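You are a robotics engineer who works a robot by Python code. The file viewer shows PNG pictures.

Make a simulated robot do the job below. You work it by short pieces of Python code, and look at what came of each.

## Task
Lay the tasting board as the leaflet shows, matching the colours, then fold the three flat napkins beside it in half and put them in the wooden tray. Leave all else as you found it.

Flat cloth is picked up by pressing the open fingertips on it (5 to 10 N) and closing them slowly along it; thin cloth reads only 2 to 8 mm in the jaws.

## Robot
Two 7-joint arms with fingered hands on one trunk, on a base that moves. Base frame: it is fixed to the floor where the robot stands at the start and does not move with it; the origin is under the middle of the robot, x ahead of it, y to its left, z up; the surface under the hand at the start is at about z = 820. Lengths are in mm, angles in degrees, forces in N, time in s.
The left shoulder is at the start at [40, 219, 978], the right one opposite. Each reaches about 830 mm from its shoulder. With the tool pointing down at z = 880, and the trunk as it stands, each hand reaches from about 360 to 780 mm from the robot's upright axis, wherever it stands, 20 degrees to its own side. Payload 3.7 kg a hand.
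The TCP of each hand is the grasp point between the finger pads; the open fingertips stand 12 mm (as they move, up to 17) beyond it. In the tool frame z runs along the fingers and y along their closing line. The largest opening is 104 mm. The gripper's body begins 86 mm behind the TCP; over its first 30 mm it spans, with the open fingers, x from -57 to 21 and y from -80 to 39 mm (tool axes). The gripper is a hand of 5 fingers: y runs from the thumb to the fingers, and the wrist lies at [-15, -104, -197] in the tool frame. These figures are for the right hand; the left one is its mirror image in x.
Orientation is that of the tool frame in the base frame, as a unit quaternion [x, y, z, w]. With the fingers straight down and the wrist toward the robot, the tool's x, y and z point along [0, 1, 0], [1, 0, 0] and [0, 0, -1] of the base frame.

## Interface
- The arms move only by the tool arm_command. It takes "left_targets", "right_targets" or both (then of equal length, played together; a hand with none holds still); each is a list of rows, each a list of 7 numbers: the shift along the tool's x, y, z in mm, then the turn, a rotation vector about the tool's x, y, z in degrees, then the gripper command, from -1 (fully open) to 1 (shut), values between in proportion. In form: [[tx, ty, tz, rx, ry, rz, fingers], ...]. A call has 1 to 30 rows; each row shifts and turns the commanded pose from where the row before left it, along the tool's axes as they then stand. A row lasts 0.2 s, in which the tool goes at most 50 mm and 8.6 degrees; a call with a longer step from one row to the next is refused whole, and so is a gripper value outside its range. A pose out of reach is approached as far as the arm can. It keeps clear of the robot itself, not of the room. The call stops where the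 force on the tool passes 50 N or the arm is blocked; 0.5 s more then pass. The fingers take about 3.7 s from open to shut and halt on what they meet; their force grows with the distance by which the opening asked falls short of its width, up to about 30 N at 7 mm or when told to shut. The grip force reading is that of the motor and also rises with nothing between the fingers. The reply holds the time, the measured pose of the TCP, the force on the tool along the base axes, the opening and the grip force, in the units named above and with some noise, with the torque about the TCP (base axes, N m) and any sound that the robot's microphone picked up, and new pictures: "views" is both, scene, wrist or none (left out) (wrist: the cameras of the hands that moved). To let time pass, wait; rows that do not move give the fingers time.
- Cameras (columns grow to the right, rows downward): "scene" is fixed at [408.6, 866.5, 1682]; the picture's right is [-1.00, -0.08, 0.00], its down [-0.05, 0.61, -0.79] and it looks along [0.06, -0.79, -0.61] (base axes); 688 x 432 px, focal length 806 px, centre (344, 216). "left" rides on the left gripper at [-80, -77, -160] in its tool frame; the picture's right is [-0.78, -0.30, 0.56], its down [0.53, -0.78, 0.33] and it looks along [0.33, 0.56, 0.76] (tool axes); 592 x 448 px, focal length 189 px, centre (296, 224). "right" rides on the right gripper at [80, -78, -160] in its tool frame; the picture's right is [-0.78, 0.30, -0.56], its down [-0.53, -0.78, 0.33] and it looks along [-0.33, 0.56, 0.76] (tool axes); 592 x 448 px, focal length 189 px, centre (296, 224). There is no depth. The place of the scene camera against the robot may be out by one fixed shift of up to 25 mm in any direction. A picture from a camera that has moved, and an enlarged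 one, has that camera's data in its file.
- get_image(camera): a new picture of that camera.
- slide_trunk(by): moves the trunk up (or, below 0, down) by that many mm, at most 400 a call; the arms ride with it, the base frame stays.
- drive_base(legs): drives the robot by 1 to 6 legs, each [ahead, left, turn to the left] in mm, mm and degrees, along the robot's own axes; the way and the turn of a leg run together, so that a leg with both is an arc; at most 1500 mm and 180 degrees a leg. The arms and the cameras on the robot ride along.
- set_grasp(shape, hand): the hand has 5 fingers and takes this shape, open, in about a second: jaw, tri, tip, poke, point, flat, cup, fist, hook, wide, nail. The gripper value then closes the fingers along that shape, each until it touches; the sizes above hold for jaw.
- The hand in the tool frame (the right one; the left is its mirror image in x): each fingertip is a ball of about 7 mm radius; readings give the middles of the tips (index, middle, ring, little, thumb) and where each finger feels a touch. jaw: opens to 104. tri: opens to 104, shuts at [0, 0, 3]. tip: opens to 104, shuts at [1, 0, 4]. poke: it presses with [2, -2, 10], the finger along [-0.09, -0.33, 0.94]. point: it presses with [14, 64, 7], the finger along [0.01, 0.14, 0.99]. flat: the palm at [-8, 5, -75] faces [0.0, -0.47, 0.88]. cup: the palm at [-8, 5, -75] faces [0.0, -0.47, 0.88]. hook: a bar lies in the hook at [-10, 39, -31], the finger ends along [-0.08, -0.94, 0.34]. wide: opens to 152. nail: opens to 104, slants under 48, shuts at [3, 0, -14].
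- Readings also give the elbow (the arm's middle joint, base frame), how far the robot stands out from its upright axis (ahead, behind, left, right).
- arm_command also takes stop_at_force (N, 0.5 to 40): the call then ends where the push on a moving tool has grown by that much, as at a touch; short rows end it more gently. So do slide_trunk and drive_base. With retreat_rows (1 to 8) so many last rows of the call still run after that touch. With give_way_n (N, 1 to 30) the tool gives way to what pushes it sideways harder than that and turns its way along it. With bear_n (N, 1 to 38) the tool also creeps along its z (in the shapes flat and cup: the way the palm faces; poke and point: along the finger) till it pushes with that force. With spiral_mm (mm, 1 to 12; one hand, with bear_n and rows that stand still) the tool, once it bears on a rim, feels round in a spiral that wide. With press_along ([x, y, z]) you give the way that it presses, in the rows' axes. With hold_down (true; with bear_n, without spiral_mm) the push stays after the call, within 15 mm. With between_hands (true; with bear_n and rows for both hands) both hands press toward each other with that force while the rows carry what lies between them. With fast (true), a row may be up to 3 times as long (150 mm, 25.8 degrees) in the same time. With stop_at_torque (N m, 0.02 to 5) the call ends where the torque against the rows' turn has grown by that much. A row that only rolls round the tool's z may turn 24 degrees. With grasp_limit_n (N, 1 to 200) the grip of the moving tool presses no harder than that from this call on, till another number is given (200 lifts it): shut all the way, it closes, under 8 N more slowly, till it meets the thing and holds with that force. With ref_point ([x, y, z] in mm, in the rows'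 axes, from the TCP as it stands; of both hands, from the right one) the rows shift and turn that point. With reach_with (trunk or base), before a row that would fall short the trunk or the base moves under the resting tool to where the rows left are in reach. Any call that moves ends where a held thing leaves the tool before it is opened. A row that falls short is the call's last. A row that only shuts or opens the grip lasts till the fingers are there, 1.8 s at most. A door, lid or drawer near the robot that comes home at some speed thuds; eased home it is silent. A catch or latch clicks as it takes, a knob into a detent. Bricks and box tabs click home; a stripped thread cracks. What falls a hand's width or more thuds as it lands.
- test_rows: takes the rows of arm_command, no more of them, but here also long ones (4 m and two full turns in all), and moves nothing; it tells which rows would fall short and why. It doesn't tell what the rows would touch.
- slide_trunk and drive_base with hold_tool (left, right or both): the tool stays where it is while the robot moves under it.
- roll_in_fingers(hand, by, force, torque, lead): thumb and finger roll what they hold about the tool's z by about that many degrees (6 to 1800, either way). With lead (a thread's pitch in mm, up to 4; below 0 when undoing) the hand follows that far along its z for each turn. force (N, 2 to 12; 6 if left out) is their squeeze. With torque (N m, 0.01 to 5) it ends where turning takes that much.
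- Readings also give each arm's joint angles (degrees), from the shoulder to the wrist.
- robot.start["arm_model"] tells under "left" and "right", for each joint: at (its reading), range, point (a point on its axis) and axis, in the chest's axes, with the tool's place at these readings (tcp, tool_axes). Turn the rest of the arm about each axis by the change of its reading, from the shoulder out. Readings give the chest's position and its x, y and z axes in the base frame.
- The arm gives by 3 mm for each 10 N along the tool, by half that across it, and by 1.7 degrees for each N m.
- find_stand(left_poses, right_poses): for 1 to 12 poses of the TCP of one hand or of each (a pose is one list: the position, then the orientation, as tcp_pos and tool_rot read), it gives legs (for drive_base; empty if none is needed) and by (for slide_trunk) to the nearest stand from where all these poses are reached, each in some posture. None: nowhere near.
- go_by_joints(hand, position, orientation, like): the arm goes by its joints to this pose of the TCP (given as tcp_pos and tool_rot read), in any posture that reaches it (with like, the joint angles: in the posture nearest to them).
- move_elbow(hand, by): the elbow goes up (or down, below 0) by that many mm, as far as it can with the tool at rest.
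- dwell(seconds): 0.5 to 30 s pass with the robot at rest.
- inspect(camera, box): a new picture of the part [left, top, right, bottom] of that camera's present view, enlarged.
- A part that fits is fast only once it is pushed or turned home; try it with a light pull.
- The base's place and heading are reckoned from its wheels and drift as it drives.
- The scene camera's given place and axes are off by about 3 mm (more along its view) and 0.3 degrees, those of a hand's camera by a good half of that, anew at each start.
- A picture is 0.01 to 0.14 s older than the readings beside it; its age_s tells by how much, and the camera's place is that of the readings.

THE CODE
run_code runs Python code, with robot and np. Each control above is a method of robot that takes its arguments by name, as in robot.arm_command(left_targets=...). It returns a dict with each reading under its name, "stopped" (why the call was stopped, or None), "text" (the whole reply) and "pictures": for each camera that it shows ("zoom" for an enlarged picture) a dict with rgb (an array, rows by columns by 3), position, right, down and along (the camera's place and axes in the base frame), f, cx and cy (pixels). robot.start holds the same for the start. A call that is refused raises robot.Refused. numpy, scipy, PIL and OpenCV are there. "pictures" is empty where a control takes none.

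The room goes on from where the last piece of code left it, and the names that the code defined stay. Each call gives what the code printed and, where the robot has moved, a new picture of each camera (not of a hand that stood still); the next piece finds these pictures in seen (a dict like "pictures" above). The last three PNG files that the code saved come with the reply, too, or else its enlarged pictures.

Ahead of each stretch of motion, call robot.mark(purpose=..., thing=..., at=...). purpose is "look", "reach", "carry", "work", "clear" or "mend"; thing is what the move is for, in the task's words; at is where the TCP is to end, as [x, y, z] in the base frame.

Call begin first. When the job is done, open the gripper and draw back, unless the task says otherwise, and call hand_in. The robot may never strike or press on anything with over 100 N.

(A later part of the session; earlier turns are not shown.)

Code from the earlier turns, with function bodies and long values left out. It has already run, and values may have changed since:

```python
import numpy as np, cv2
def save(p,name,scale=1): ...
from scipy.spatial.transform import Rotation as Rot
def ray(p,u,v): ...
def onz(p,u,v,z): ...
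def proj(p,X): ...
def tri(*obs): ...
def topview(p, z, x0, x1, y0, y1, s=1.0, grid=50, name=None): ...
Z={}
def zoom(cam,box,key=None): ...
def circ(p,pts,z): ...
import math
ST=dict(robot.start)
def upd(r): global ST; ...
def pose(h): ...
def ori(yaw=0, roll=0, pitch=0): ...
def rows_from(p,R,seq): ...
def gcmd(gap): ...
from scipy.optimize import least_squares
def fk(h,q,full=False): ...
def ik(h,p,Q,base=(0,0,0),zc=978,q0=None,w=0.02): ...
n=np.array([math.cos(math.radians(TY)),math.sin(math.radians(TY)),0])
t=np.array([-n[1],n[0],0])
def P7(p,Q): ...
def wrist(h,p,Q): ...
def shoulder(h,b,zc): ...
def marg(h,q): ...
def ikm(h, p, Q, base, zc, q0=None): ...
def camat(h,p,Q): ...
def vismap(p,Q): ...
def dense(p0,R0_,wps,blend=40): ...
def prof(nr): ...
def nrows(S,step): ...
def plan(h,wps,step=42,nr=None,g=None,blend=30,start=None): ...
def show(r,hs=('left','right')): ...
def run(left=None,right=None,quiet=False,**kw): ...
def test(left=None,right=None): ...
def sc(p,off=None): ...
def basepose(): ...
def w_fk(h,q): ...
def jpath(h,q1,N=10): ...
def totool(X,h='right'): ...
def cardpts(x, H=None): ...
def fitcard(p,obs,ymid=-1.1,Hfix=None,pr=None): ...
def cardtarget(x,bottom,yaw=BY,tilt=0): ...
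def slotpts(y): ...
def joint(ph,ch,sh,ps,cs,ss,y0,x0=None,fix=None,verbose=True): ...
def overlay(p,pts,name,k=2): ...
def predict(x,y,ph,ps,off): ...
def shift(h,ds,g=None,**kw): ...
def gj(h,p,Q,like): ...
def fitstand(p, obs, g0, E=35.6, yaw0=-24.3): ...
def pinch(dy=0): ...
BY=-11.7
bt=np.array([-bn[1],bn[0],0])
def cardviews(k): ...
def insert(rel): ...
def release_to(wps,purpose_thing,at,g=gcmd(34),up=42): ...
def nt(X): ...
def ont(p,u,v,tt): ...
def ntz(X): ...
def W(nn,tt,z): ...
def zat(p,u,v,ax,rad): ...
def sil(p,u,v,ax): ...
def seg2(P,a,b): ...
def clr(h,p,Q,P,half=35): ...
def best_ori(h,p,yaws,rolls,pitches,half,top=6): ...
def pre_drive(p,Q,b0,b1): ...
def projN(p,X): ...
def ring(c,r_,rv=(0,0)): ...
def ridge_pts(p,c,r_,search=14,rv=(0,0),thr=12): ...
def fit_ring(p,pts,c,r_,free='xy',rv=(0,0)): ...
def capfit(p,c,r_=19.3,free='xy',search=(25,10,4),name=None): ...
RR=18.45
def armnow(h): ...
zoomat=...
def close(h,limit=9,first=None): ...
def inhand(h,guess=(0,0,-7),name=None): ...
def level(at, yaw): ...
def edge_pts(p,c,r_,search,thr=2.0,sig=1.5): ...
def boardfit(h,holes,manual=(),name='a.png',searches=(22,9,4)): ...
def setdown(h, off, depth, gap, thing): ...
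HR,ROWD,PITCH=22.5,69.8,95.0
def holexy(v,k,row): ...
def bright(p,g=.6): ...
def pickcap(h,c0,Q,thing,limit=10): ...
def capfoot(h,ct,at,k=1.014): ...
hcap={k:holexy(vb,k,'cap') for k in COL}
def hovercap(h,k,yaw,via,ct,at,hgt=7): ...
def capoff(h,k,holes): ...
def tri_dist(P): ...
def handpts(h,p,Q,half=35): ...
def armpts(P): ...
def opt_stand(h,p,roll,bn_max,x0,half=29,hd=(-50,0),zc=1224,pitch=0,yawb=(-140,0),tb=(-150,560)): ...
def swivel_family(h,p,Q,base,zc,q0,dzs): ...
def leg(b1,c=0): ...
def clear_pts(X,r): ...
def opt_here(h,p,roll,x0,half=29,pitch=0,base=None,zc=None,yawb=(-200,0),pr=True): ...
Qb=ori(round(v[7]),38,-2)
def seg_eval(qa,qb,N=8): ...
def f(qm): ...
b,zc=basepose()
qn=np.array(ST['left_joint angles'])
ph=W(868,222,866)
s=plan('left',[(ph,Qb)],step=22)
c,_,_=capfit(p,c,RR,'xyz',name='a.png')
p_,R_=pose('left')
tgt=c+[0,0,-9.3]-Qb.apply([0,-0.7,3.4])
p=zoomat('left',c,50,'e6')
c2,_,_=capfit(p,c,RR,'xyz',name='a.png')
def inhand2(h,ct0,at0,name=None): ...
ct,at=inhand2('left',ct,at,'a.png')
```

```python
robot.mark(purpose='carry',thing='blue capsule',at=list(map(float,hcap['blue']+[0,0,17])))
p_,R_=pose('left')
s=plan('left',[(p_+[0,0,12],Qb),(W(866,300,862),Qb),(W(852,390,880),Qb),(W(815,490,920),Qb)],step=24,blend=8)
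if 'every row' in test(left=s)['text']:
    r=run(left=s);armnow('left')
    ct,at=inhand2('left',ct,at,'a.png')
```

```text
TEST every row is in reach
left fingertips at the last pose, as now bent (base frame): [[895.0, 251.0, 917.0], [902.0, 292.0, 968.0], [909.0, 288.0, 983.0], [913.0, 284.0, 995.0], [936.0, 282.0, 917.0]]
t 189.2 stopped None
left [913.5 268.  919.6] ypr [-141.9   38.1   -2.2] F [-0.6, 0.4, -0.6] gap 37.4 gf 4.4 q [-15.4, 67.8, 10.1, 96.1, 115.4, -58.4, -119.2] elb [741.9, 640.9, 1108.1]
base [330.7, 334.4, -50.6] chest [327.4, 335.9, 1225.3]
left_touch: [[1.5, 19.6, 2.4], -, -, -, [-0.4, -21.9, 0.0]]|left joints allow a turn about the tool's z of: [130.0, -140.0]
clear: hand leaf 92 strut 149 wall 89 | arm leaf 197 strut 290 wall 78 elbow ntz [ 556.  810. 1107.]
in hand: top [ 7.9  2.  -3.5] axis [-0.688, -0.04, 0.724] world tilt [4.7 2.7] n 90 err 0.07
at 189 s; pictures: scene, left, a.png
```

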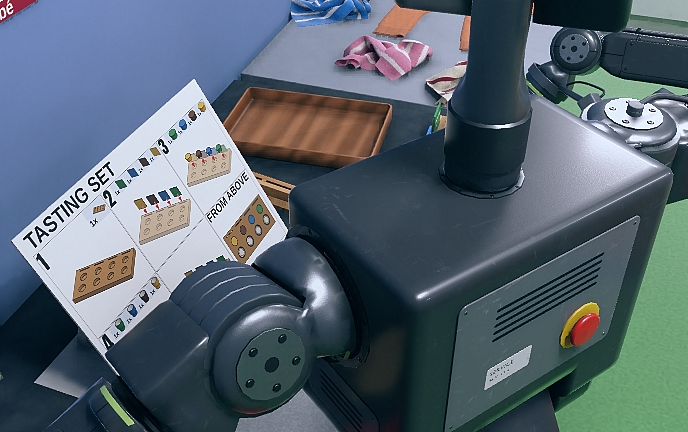

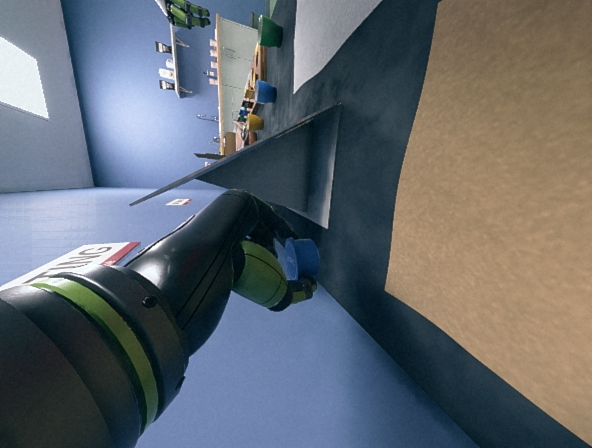

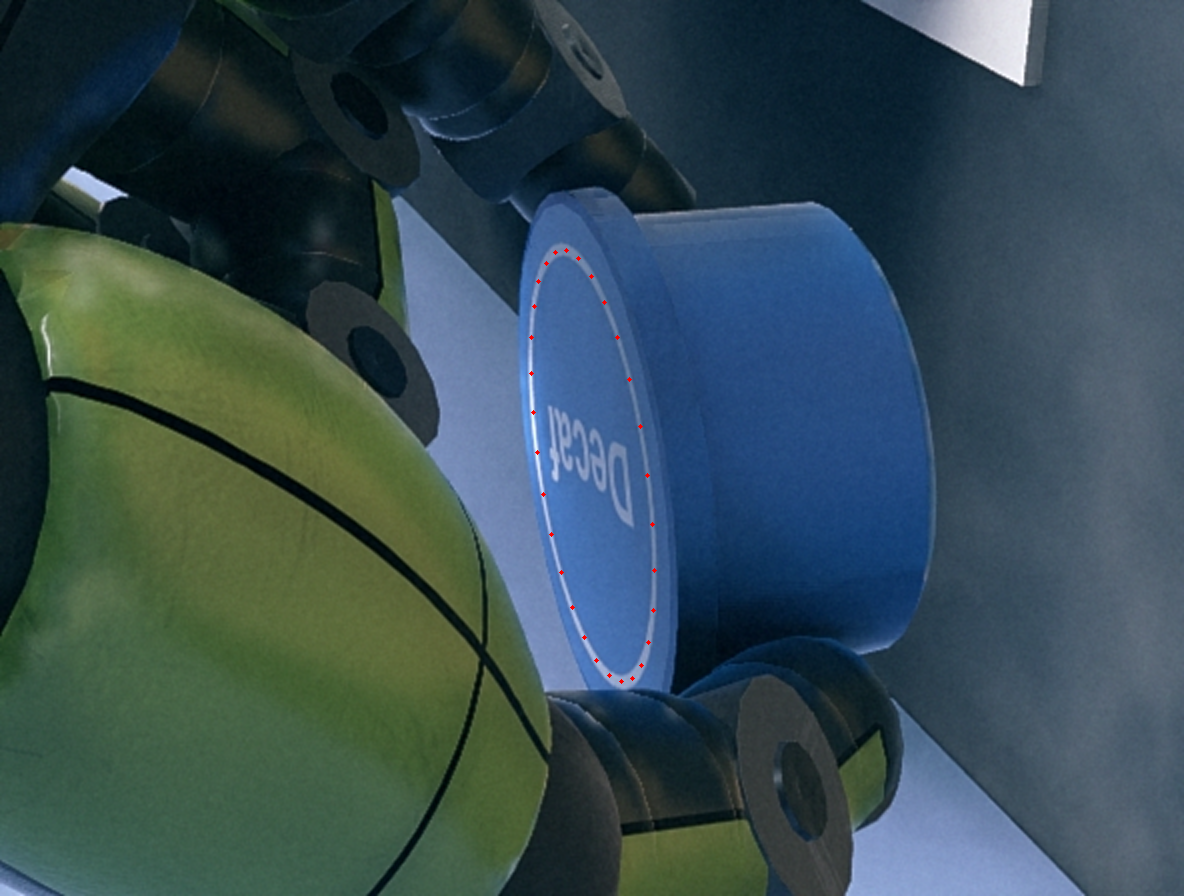

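```python
def levelQ(at,Q):
    d=Q.apply(at);ax_=np.cross(d,[0,0,-1]);return Rot.from_rotvec(ax_/max(np.linalg.norm(ax_),1e-9)*math.acos(np.clip(-d[2],-1,1)))*Q
qn=np.array(ST['left_joint angles'])
for bb in [(20,20,-50),(-20,20,-50),(20,0,-30),(0,-20,-15),(-30,0,-30)]:
    for ya in (-102,-120):
        Qp=levelQ(at,ori(ya,43));pT=hcap['blue']+[0,0,5]-Qp.apply(ct+at*22.5)
        q,e,P=ikm('left',pT,Qp,bb,1225,q0=np.array([50,20,-60,80,100,-50,-80.]));print(bb,ya,round(e),round(marg('left',q)),q.round(),P[3].round())
```

```text
(20, 20, -50) -102 0 30 [ 42.   7. -75.  91. -10. -72.  15.] [369. -20. 992.]
(20, 20, -50) -120 0 38 [ 40.  15. -72.  97.   0. -56.  -2.] [397.  16. 992.]
(-20, 20, -50) -102 0 34 [ 43.  11. -73.  91.  -7. -68.  13.] [348.  -8. 998.]
(-20, 20, -50) -120 0 42 [ 40.  19. -68.  95.   5. -52.  -6.] [370.  29. 997.]
(20, 0, -30) -102 0 15 [ 46.  -8. -86.  80.  -5. -63.  12.] [ 328.    2. 1012.]
(20, 0, -30) -120 0 22 [ 47.  -1. -84.  85.   8. -47.  -7.] [ 356.   35. 1011.]
(0, -20, -15) -102 0 6 [ 44. -17. -88.  73.  -1. -54.   2.] [ 268.   21. 1013.]
(0, -20, -15) -120 0 12 [ 48. -11. -87.  76.  18. -39. -20.] [ 297.   49. 1020.]
(-30, 0, -30) -102 0 18 [ 50.  -5. -85.  78.  -0. -57.  11.] [ 302.   12. 1024.]
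(-30, 0, -30) -120 0 25 [ 50.   2. -82.  81.  14. -42. -12.] [ 324.   44. 1023.]
at 189 s; pictures: none, as the robot has not moved
```

```python
Qp=levelQ(at,ori(-112,43))
s=plan('left',[(W(720,500,950),levelQ(at,ori(-132,43))),(W(555,400,960),Qp)],step=36,blend=25)
if 'every row' in test(left=s)['text']:
    r=run(left=s);armnow('left')
    r=upd(robot.drive_base(legs=[leg((0,20,-50))]));show(r)
    ct,at=inhand2('left',ct,at)
```

```text
TEST left hand would fall short: row 6, 7, 8, 9, 10 (row 6: joint 4 at its end (1 is at the shoulder); short by 18.0 mm and 2.0 degrees; the last pose is in reach with the trunk moved by -350.0 mm; with reach_with the robot looks for a place from which the rows are in reach)
left fingertips at the last pose, as now bent (base frame): [[632.0, 222.0, 958.0], [610.0, 262.0, 1008.0], [617.0, 262.0, 1024.0], [622.0, 261.0, 1035.0], [650.0, 269.0, 957.0]]
at 189 s; pictures: scene
```

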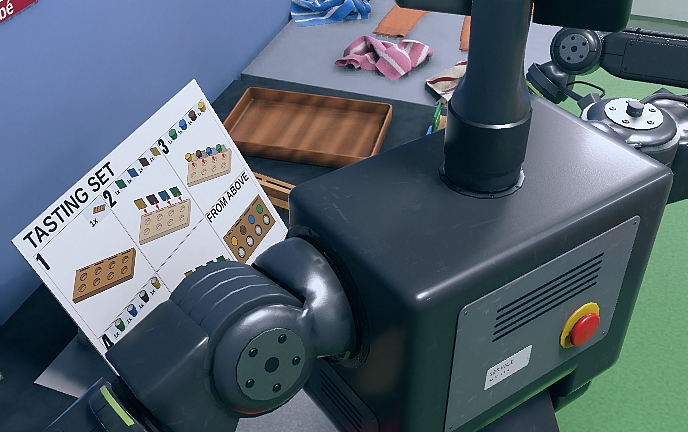

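```python
b0=np.array(ST['robot x, y, heading']);Ri=Rot.from_euler('z',-b0[2],degrees=True)
bn0,bt0=nt(b0)
l1=Ri.apply(n*(-12-bn0)+t*(-30))[:2];l2=Ri.apply(t*(20-bt0+30))[:2]
r=upd(robot.drive_base(legs=[[float(l1[0]),float(l1[1]),0],[float(l2[0]),float(l2[1]),0]]));show(r);armnow('left')
ct,at=inhand2('left',ct,at)
```

```text
t 193.1 stopped None
left [580.8 -43.4 918.7] ypr [-141.9   38.2   -2.3] F [-0.2, 0.4, -0.3] gap 37.4 gf 4.8 q [-15.2, 67.8, 9.9, 96.1, 115.3, -58.3, -119.1] elb [410.0, 329.0, 1108.1]
right [ -56.8 -401.8 1001.4] ypr [14.  -0.4 -0.4] F [0.0, 0.2, -0.1] gap 67.9 gf 0.0 q [91.9, 101.0, -98.0, 129.0, 111.3, -56.4, -45.2] elb [-419.9, -313.0, 1221.9]
base [-6.6, 25.3, -50.9] chest [-4.7, 27.3, 1225.5]
left_touch: [[1.3, 19.4, 3.3], -, -, -, [0.3, -22.6, -0.2]]
clear: hand leaf 61 strut 89 wall 332 | arm leaf 129 strut 138 wall 320 elbow ntz [ 314.  426. 1106.]
in hand: top [ 7.7  1.9 -3.8] axis [-0.69, -0.04, 0.723] world tilt [4.6 2.8] n 89 err 0.06
at 193 s; pictures: scene, right, left, 355_zoom.png
```

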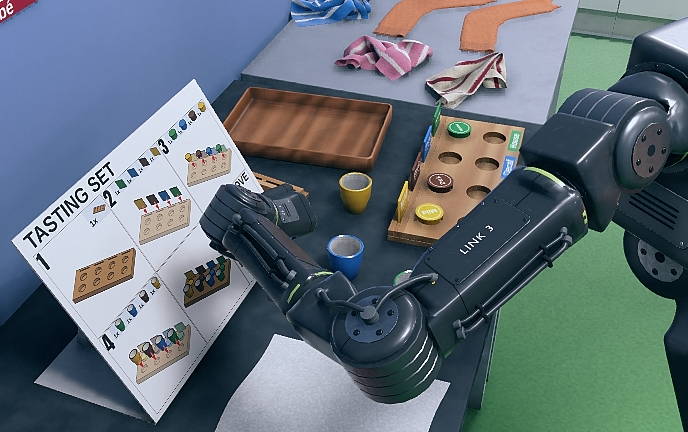

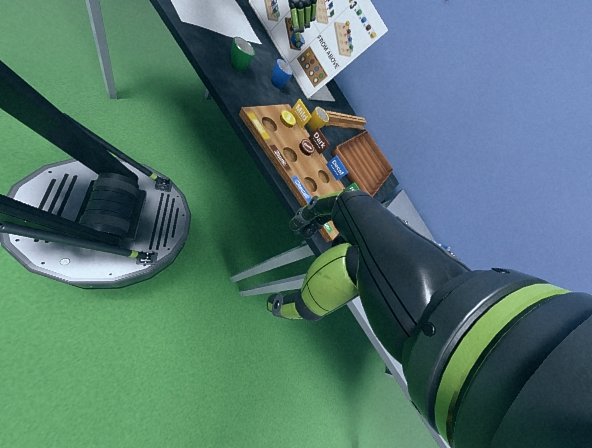

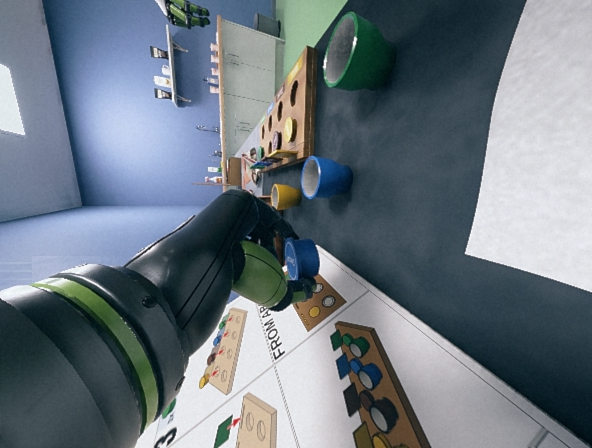

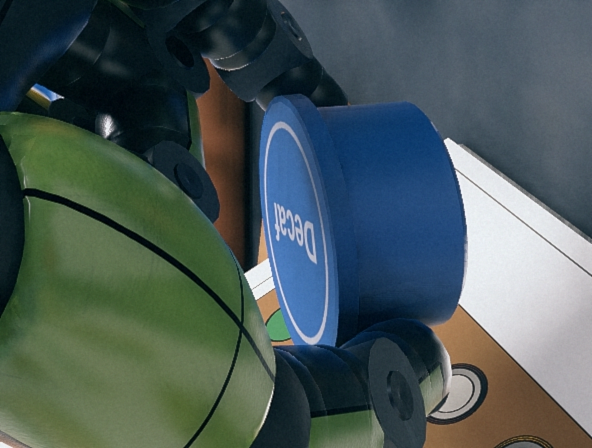

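```python
Qp=levelQ(at,ori(-108,43));pT=hcap['blue']+[0,0,8]-Qp.apply(ct+at*22.5)
s=plan('left',[((480,-150,965),levelQ(at,ori(-130,43))),((350,-300,950),levelQ(at,ori(-115,43))),(pT+[0,5,50],Qp)],step=36,blend=30)
if 'every row' in test(left=s+[(pT,Qp,1)])['text']:
    r=run(left=s)
    ct,at=inhand2('left',ct,at)
```

```text
TEST every row is in reach
left fingertips at the last pose, as now bent (base frame): [[305.0, -426.0, 857.0], [280.0, -388.0, 907.0], [287.0, -387.0, 923.0], [292.0, -388.0, 934.0], [320.0, -378.0, 856.0]]
t 197.3 stopped None
left [ 309.7 -397.8  909.2] ypr [-106.1   43.8   -2.8] F [-0.1, 0.5, -0.5] gap 35.1 gf 4.3 q [29.8, 5.3, -51.3, 100.5, -8.3, -70.4, -14.9] elb [306.0, 11.0, 957.1]
base [-6.7, 25.0, -50.9] chest [-6.8, 21.9, 1225.7]
left_touch: [[0.2, 19.0, 3.0], -, -, -, [0.9, -23.2, 0.3]]|left joints allow a turn about the tool's z of: [140.0, -40.0]
in hand: top [ 8.8  1.6 -1.7] axis [-0.712, -0.041, 0.701] world tilt [0.8 1.4] n 90 err 0.13
at 197 s; pictures: scene, right, left, 359_zoom.png
```

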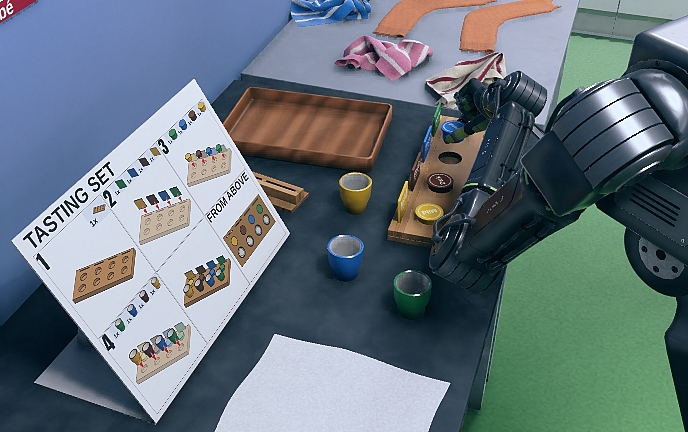

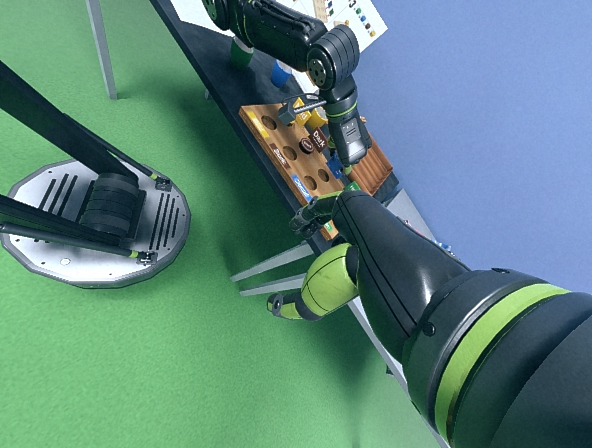

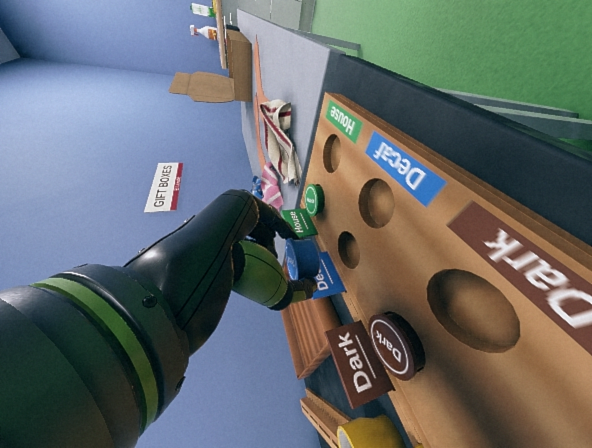

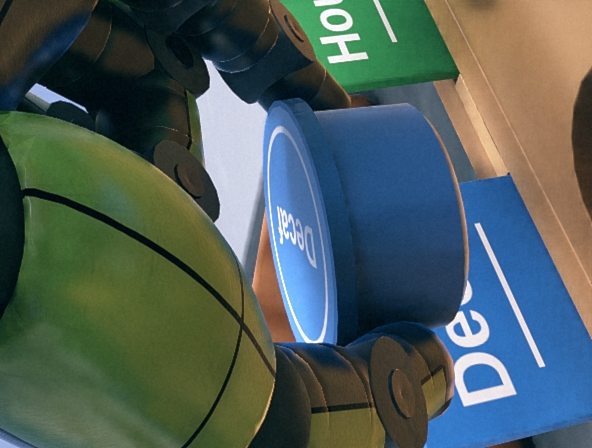

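```python
r=upd(robot.move_elbow(hand='left',by=55));show(r,['left'])
ct,at=inhand2('left',ct,at)
vbl=boardfit('left',[('blue','cap'),('blue','cup'),('dark','cup'),('green','cup')],name='a.png',searches=(45,22,9,4))
p=zoomat('left',hcap['dark']+[0,0,14],50,'c1');cd,_,_=capfit(p,holexy(vbl,'dark','cap')+[0,0,14],RR,'xyz');print(cd-holexy(vbl,'dark','cap'))
p=zoomat('left',hcap['green']+[0,0,14],50,'c1');cg,_,_=capfit(p,holexy(vbl,'green','cap')+[0,0,14],RR,'xyz');print(cg-holexy(vbl,'green','cap'))
```

```text
t 198.4 stopped None
left [ 309.7 -397.8  909.1] ypr [-106.2   43.8   -2.8] F [-0.1, 0.2, -0.4] gap 35.1 gf 4.8 q [46.4, 14.3, -71.3, 100.7, 0.2, -71.8, 6.3] elb [381.0, -8.0, 1015.1]
base [-6.7, 25.0, -50.9] chest [-6.4, 21.7, 1225.2]
left_touch: [[1.6, 18.7, 3.0], -, -, -, [-0.3, -22.8, 0.4]]
in hand: top [ 8.6  1.4 -2. ] axis [-0.712, -0.039, 0.701] world tilt [0.8 1.5] n 90 err 0.1
board [360.96, -226.14, 839.93, -16.12, 23.49, 67.34] n [22, 21, 90, 20] med 0.16
ring [ 333.7 -311.2  859.1] 18.45 [0 0] n 90 err 0.14 nt [ 402. -216.]
[-0.9  6.2 19.1]
ring [ 292.9 -490.8  862. ] 18.45 [0 0] n 90 err 0.18 nt [ 408. -400.]
[11.   9.1 22. ]
at 198 s; pictures: scene, a.png
```

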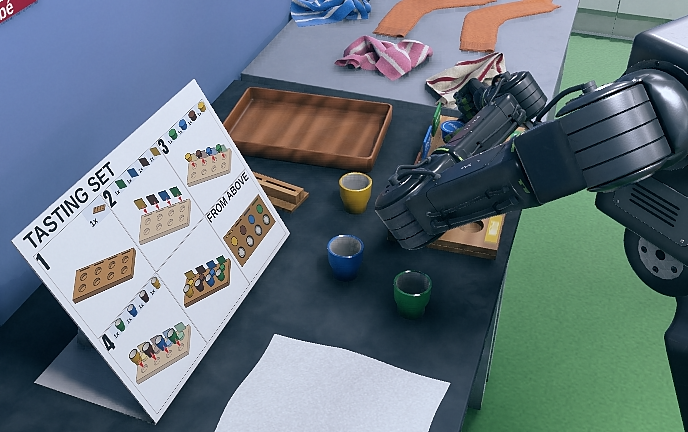

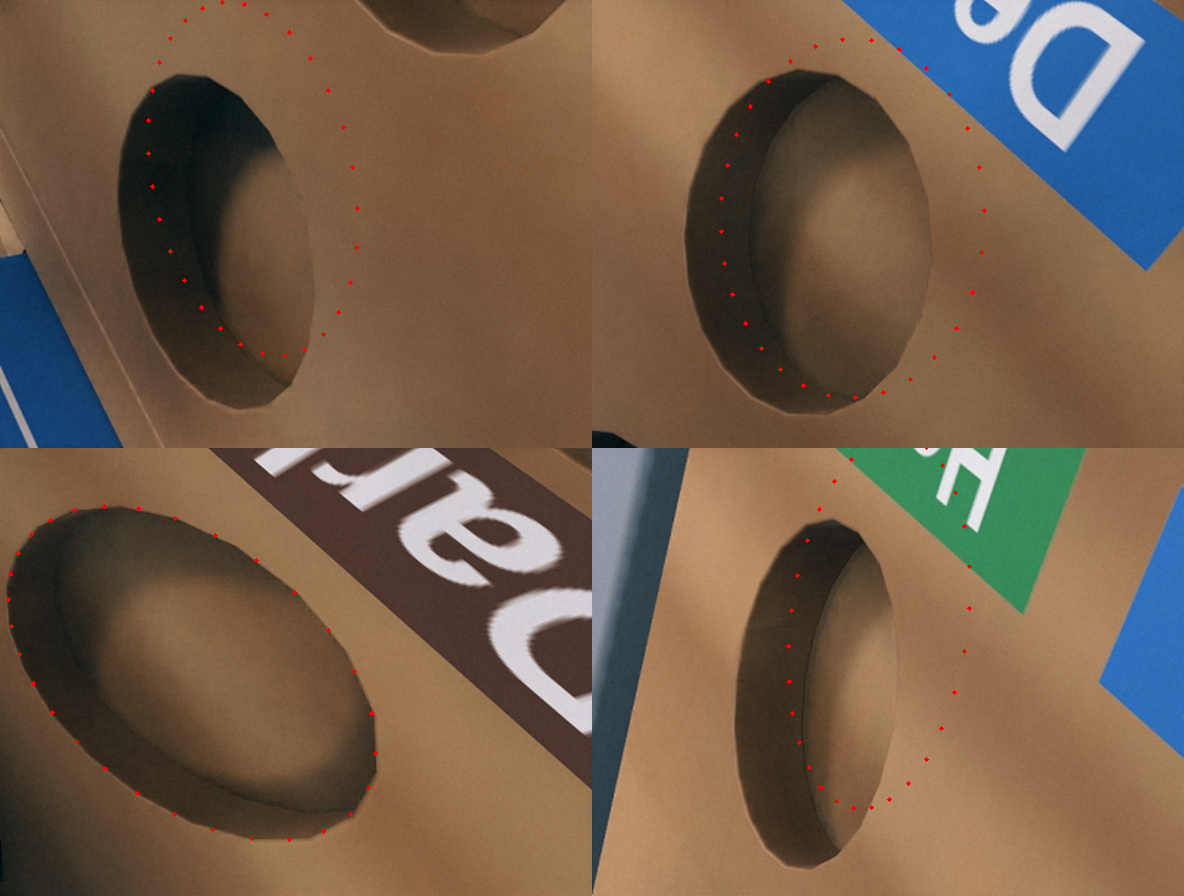

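```python
def boardfit(h,holes,v0=None,name='a.png',searches=(22,9,4)):
    v=np.r_[hcap['yellow'],BY,HR,ROWD] if v0 is None else np.array(v0,float);pics={}
    for k,row in holes:
        X=holexy(v,k,row);U=projN(camat(h,*pose(h)),ring(X,HR+7));lo=U.min(0);hi=U.max(0)
        lo=np.maximum(lo,0);hi=np.minimum(hi,[592,448]);pics[(k,row)]=zoom(h,[*lo,*hi])
    for se in searches:
        D=[(pics[o],edge_pts(pics[o],holexy(v,*o),v[4],se),o) for o in holes]
        def f(v):
            e=[]
            for p,pts,o in D:
                X=np.array([onz(p,a,b_,v[2]) for a,b_ in pts]).reshape(-1,3);e.append(np.linalg.norm(X-holexy(v,*o),axis=1)-v[4])
            e.append([(v[4]-HR)*8,(v[5]-ROWD)*4,(v[3]-BY)*.3]);return np.concatenate(e)
        s=least_squares(f,v,loss='cauchy',f_scale=.4);v=s.x
    print('board',v.round(2).tolist(),'n',[len(d[1]) for d in D],'med',np.median(np.abs(s.fun)).round(2))
    ims=[]
    for p,pts,o in D:
        im=p['rgb'].copy()
        for u in projN(p,ring(holexy(v,*o),v[4]))[::3]:cv2.circle(im,(int(u[0]),int(u[1])),2,(255,0,0),-1)
        ims.append(im)
    while len(ims)%2:ims.append(ims[0]*0)
    save(np.vstack([np.hstack(ims[i:i+2]) for i in range(0,len(ims),2)]),name)
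    return v
v0=np.r_[np.array([315,-403,845.5])+bt*190,-12,HR,ROWD]
vbl=boardfit('left',[('blue','cap'),('blue','cup'),('dark','cup'),('green','cup')],v0,searches=(30,16,8,4))
hb=holexy(vbl,'blue','cap');print(hb,cd-holexy(vbl,'dark','cap'),cg-holexy(vbl,'green','cap'))
```

```text
board [352.98, -218.25, 846.01, -11.64, 22.47, 69.86] n [88, 82, 90, 84] med 0.26
[ 314.6 -404.3  846. ] [-0.1  0.  13. ] [-2.6  6.6 16. ]
at 198 s; pictures: a.png
```

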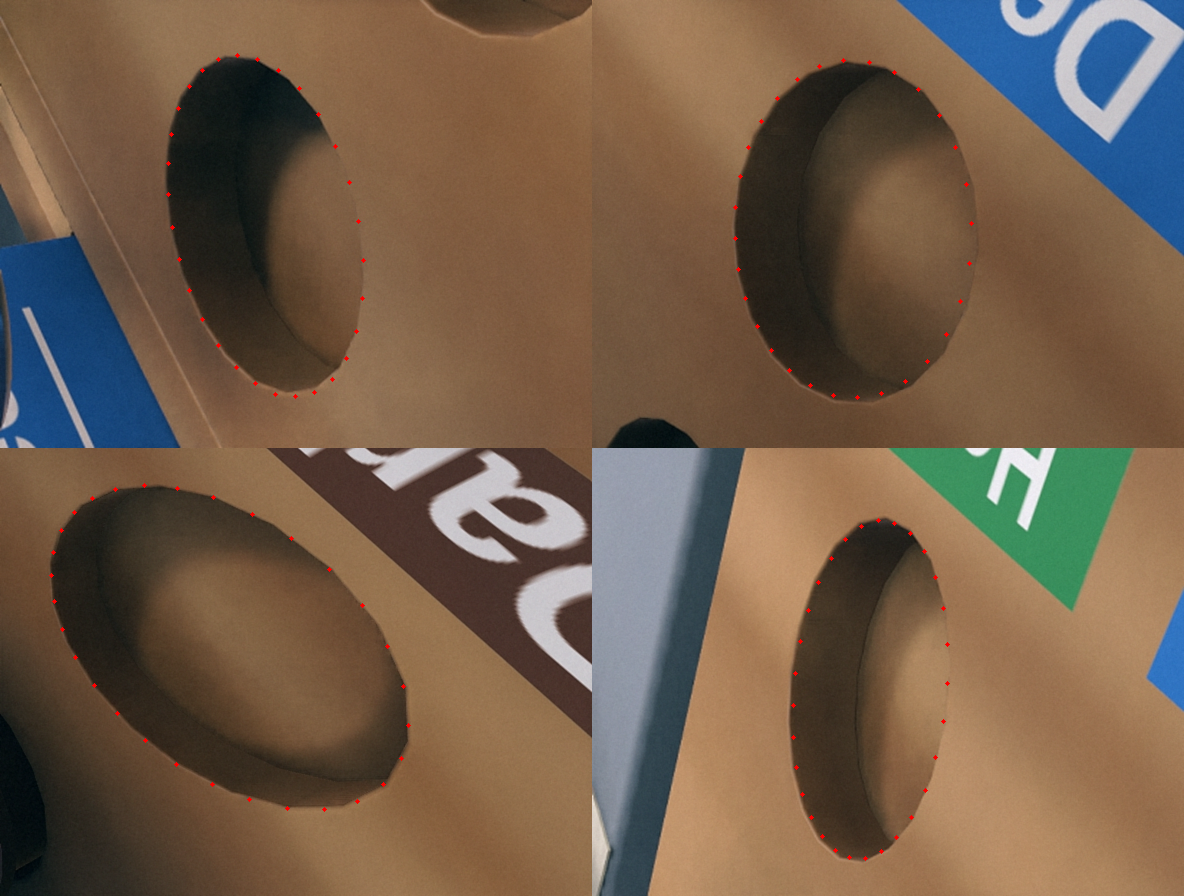

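```python
p_,R_=pose('left');Qp=levelQ(at,R_);foot=ct+at*22.5
pT=hb+[0,0,7]-Qp.apply(foot)
r=run(left=plan('left',[(pT+[0,0,20],Qp),(pT,Qp)],nr=4,blend=6))
ct,at=inhand2('left',ct,at);foot=ct+at*22.5
vbl=boardfit('left',[('blue','cup'),('dark','cup'),('green','cup')],vbl,searches=(16,8,4))
hb=holexy(vbl,'blue','cap');p_,R_=pose('left');bot=p_+R_.apply(foot);print(hb,'foot-hole',bot-hb)
p=zoomat('left',hb+[0,0,10],50,'ph');overlay(p,np.r_[ring(hb,22.5)[::3],ring(bot,20.4)[::3]],'b.png')
p=zoomat('right',hb+[0,0,10],40,'pr');save(p,'c.png',2)
```

```text
t 199.7 stopped None
left [ 310.  -401.8  867.6] ypr [-105.8   45.2   -3.4] F [0.1, 1.0, -0.5] gap 35.1 gf 4.3 q [42.8, 13.5, -73.2, 95.0, -6.0, -65.9, 8.8] elb [368.9, -0.1, 1000.1]
base [-6.7, 25.0, -50.9] chest [-6.5, 21.8, 1225.2]
left_touch: [[-0.3, 19.2, 3.7], -, -, -, [0.3, -22.2, 0.4]]|left joints allow a turn about the tool's z of: [130.0, -70.0]
in hand: top [ 8.9  1.3 -2.1] axis [-0.715, -0.032, 0.699] world tilt [-0.4  0.5] n 88 err 0.08
board [351.56, -216.9, 846.35, -11.35, 22.34, 69.8] n [81, 90, 90] med 0.3
[ 314.2 -403.2  846.3] foot-hole [-0.2 -1.2  6.6]
at 200 s; pictures: scene, left, a.png, b.png, c.png
```

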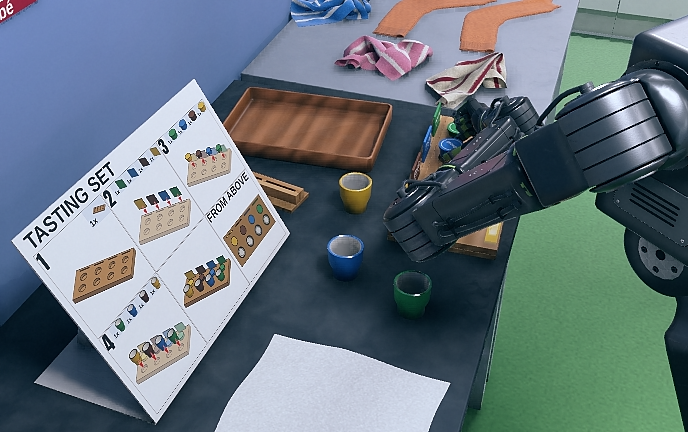

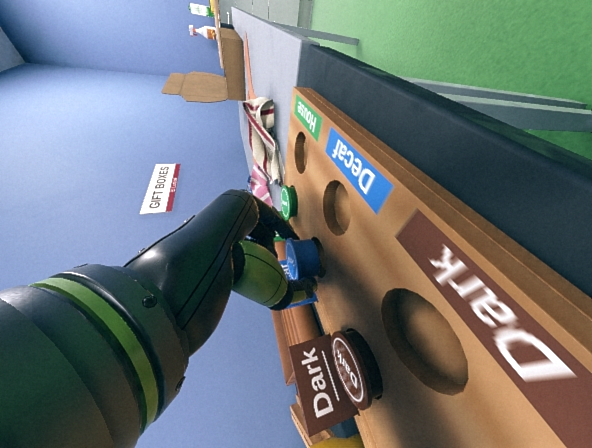

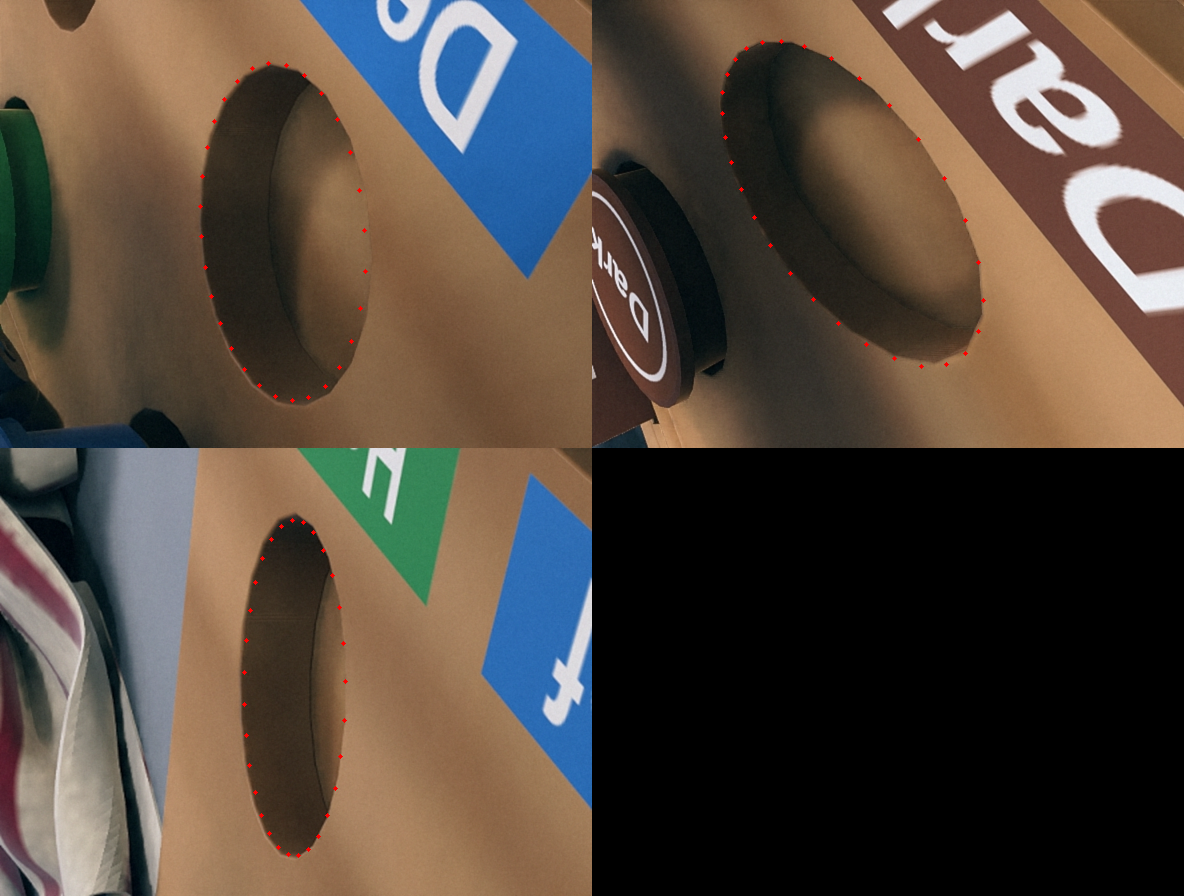

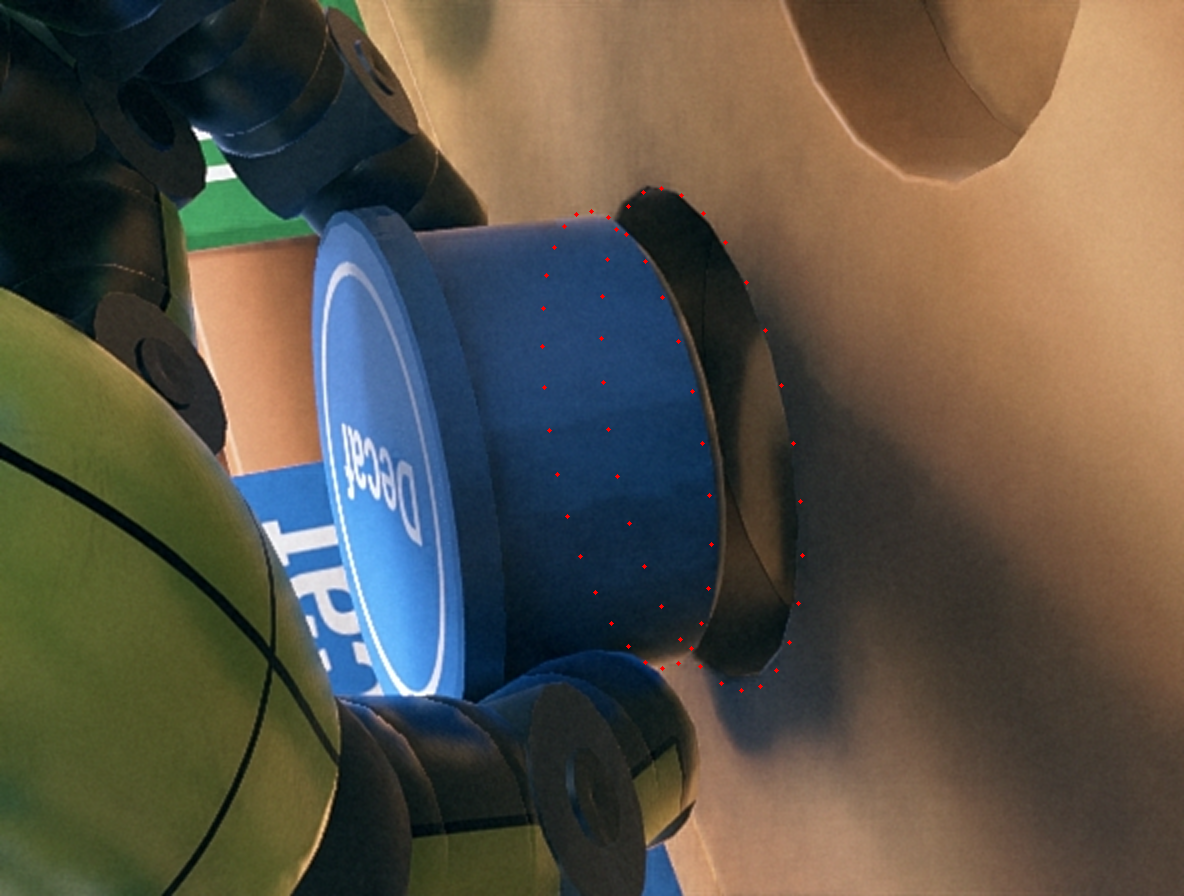

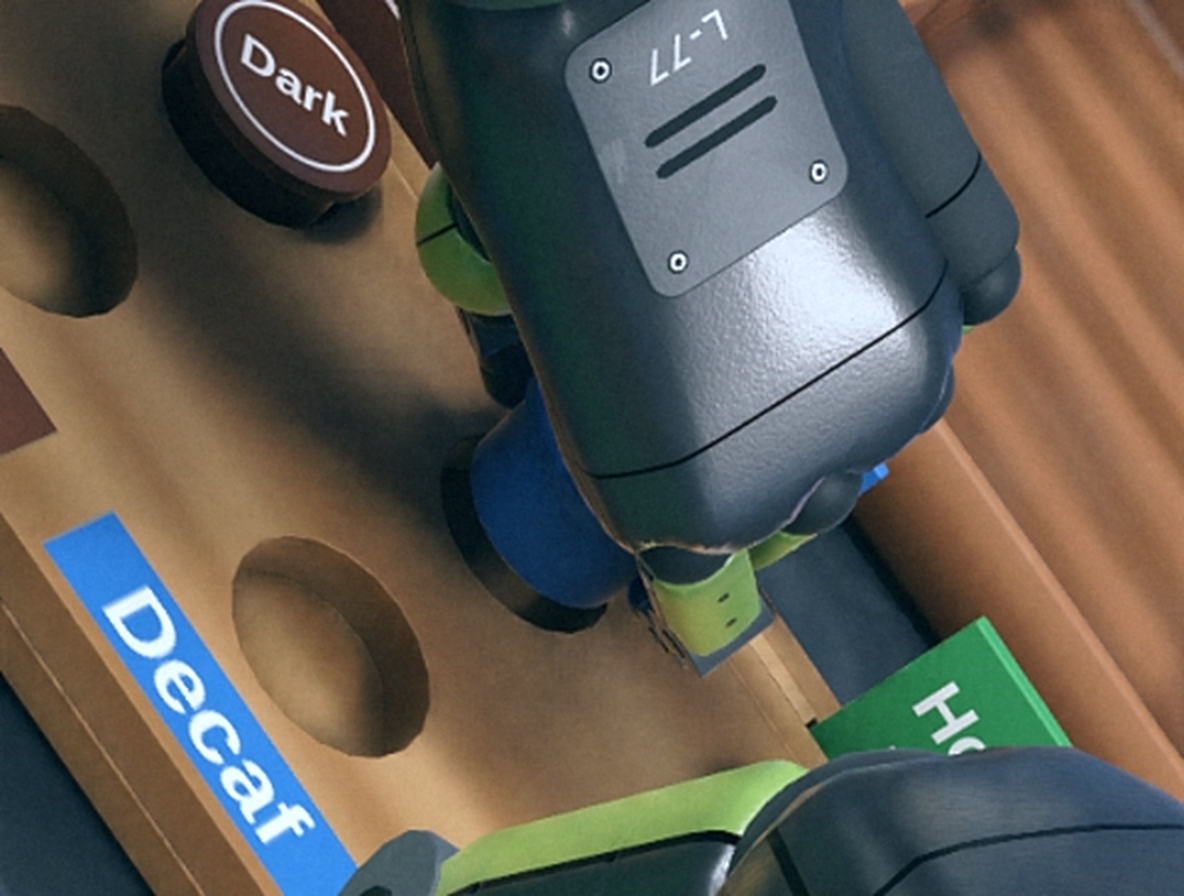

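```python
def footfit(views,h0=5):
    def f(v):
        d=v[:3];rf=v[3];e=[[(rf-20.1)/.5]]
        for i,(p,hp,fp,zb) in enumerate(views):
            o=v[4+3*i:7+3*i];sig=np.linalg.norm(p['position']-o)/p['f']*1.2
            for pts,cen,r_ in((hp,o,22.35),(fp,o+d,rf)):
                U=projN(p,np.array(cen)+np.c_[np.cos(T2),np.sin(T2),0*T2]*r_)
                e.append([np.min(np.linalg.norm(U-np.array(q),axis=1))/1.0 for q in pts])
            e.append([(o[2]-zb)/3])
        return np.concatenate(e)
    v0=np.r_[0,0,h0,20.1,np.concatenate([np.r_[onz(p,*np.mean(hp,0),zb)[:2]*0+hb[:2],zb] for p,hp,fp,zb in views])]
    s=least_squares(f,v0,diff_step=None,x_scale=1.);print('offset',s.x[:3].round(1),'rf',s.x[3].round(2),s.x[4:].round(1),'rms',np.sqrt(np.mean(s.fun**2)).round(2));return s.x
T2=np.linspace(0,2*np.pi,4000)
H=lambda L:[(a/2,b_/2) for a,b_ in L]
VL=(Z['ph'],H([(618,212),(632,194),(652,186),(680,194),(703,214),(745,282),(779,386),(797,500),(797,580),(783,645),(762,672),(738,675),(710,662)]),H([(600,216),(615,219),(645,252),(680,312),(706,385),(720,460),(724,530),(716,610),(695,650),(670,657)]),846)
VR=(Z['pr'],H([(470,438),(448,456),(441,490),(447,530),(466,568),(495,602),(530,624),(570,632),(598,622),(607,605)]),H([(478,445),(471,480),(478,520),(497,556),(525,586),(560,604),(590,607),(615,597)]),838)
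footfit([VL]);footfit([VR]);v=footfit([VL,VR])
```

```text
offset [ 1.6 -1.8  4.6] rf 20.1 [ 315.1 -405.   845.6] rms 0.91
offset [ 1.3 -0.4  5. ] rf 20.1 [ 316.9 -406.   836.6] rms 0.71
offset [ 0.1 -0.3  5.4] rf 19.91 [ 315.2 -405.1  845.6  316.3 -405.9  837.1] rms 0.85
at 200 s; pictures: none, as the robot has not moved
```

```python
r=shift('left',[[-0.7,0.7,-2],[0,0,-2],[0,0,-2],[0,0,-1.5],[0,0,-1.5],[0,0,-1.5],[0,0,-1.5]],stop_at_force=2.5)
ct,at=inhand2('left',ct,at)
p=zoomat('left',hb+[0,0,10],50,'ph');save(p,'a.png',2)
```

```text
t 201.6 stopped stopped in row 7 (left hand): the force on the tool changed by as much as was asked; the commanded pose now lies on the row's line, as far along as the tool got
left [ 309.9 -401.2  859.3] ypr [-105.7   45.2   -3.3] F [0.3, 0.6, 0.2] gap 36.2 gf 5.8 q [42.1, 13.3, -73.4, 93.9, -7.0, -64.9, 9.3] elb [367.2, 1.1, 996.8]
base [-6.7, 25.0, -50.9] chest [-6.6, 21.9, 1225.2]
left_touch: [[0.3, 19.2, 2.6], -, -, -, [0.2, -23.3, 2.3]]|left joints allow a turn about the tool's z of: [130.0, -70.0]
in hand: top [ 8.8  1.5 -2.3] axis [-0.712, -0.042, 0.701] world tilt [0.1 0.2] n 90 err 0.12
at 202 s; pictures: scene, left, a.png
```

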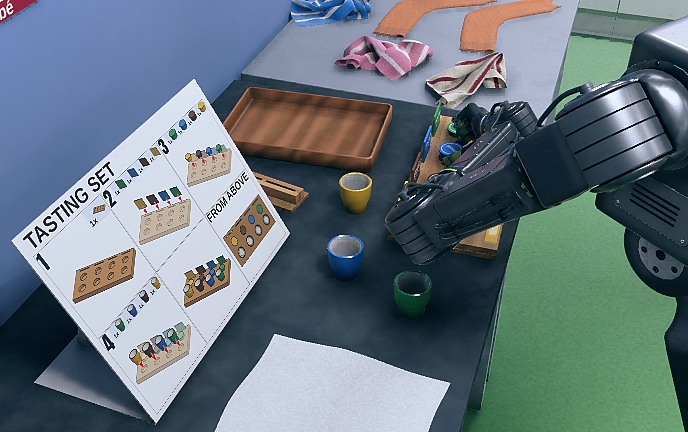

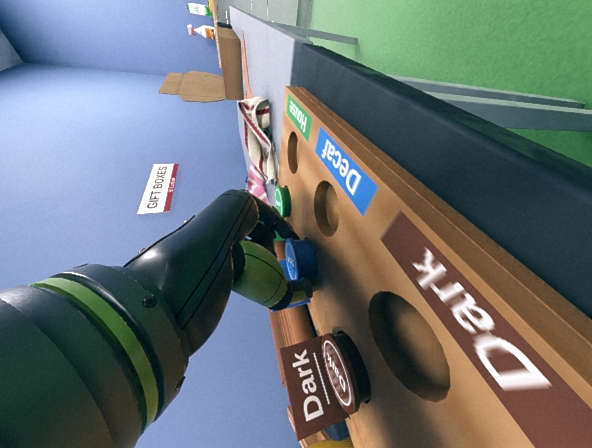

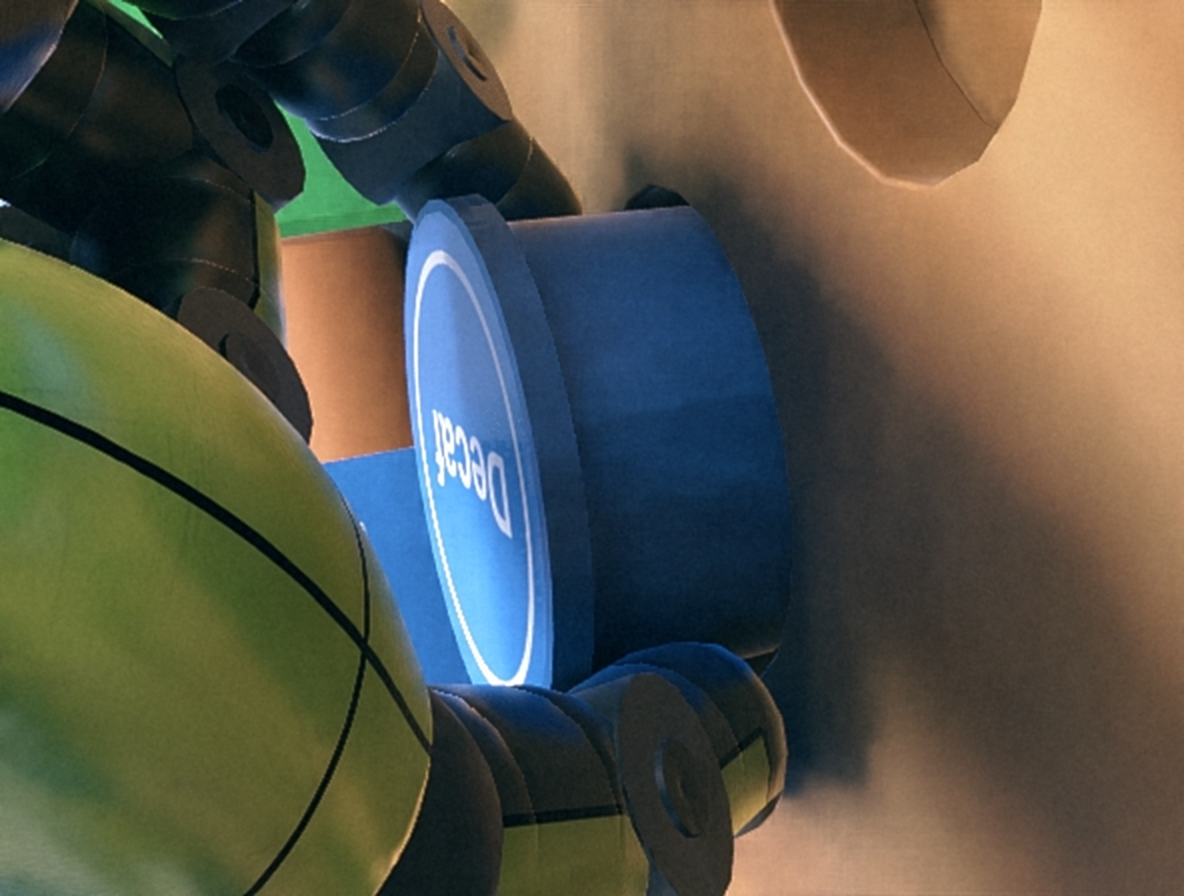

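```python
robot.mark(purpose='clear',thing='blue capsule',at=[500,-20,1060])
r=shift('left',[[0,0,0.5],[0,0,0]],g=gcmd(60))
p_,R_=pose('left')
s=plan('left',[(p_+[0,0,55],R_),((380,-260,1000),ori(-95,28)),((500,-20,1060),ori(-70,0))],g=gcmd(60),step=42,blend=20)
if 'every row' in test(left=s)['text']:
    r=run(left=s)
    zoomat('scene',hcap['blue']+[0,45,10],75,'ps')
    p=zoomat('right',hb+[0,0,10],40,'pr')
```

```text
t 203.2 stopped None
left [ 310.  -400.7  859.7] ypr [-105.6   45.1   -3.5] F [0.0, 0.7, -0.3] gap 60.6 gf 0.1 q [42.1, 13.5, -73.4, 94.1, -7.0, -64.9, 9.3] elb [366.9, 2.1, 996.7]
base [-6.7, 25.0, -50.9] chest [-6.6, 21.8, 1225.2]
left joints allow a turn about the tool's z of: [130.0, -70.0]
TEST every row is in reach
left fingertips at the last pose, as now bent (base frame): [[512.0, -56.0, 1057.0], [507.0, -14.0, 1109.0], [521.0, -6.0, 1117.0], [531.0, -1.0, 1123.0], [486.0, 16.0, 1058.0]]
t 207.2 stopped None
left [ 499.7  -20.9 1061.3] ypr [-70.1   0.2  -0. ] F [-0.1, 0.2, -0.2] gap 60.6 gf 0.1 q [-8.9, 64.5, 33.8, 130.1, 78.2, -87.0, 7.5] elb [411.9, 318.9, 1099.0]
base [-6.7, 25.1, -50.9] chest [-5.7, 24.4, 1225.6]
left joints allow a turn about the tool's z of: [190.0, -50.0]
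at 207 s; pictures: scene, left, 389_zoom.png, 390_zoom.png
```

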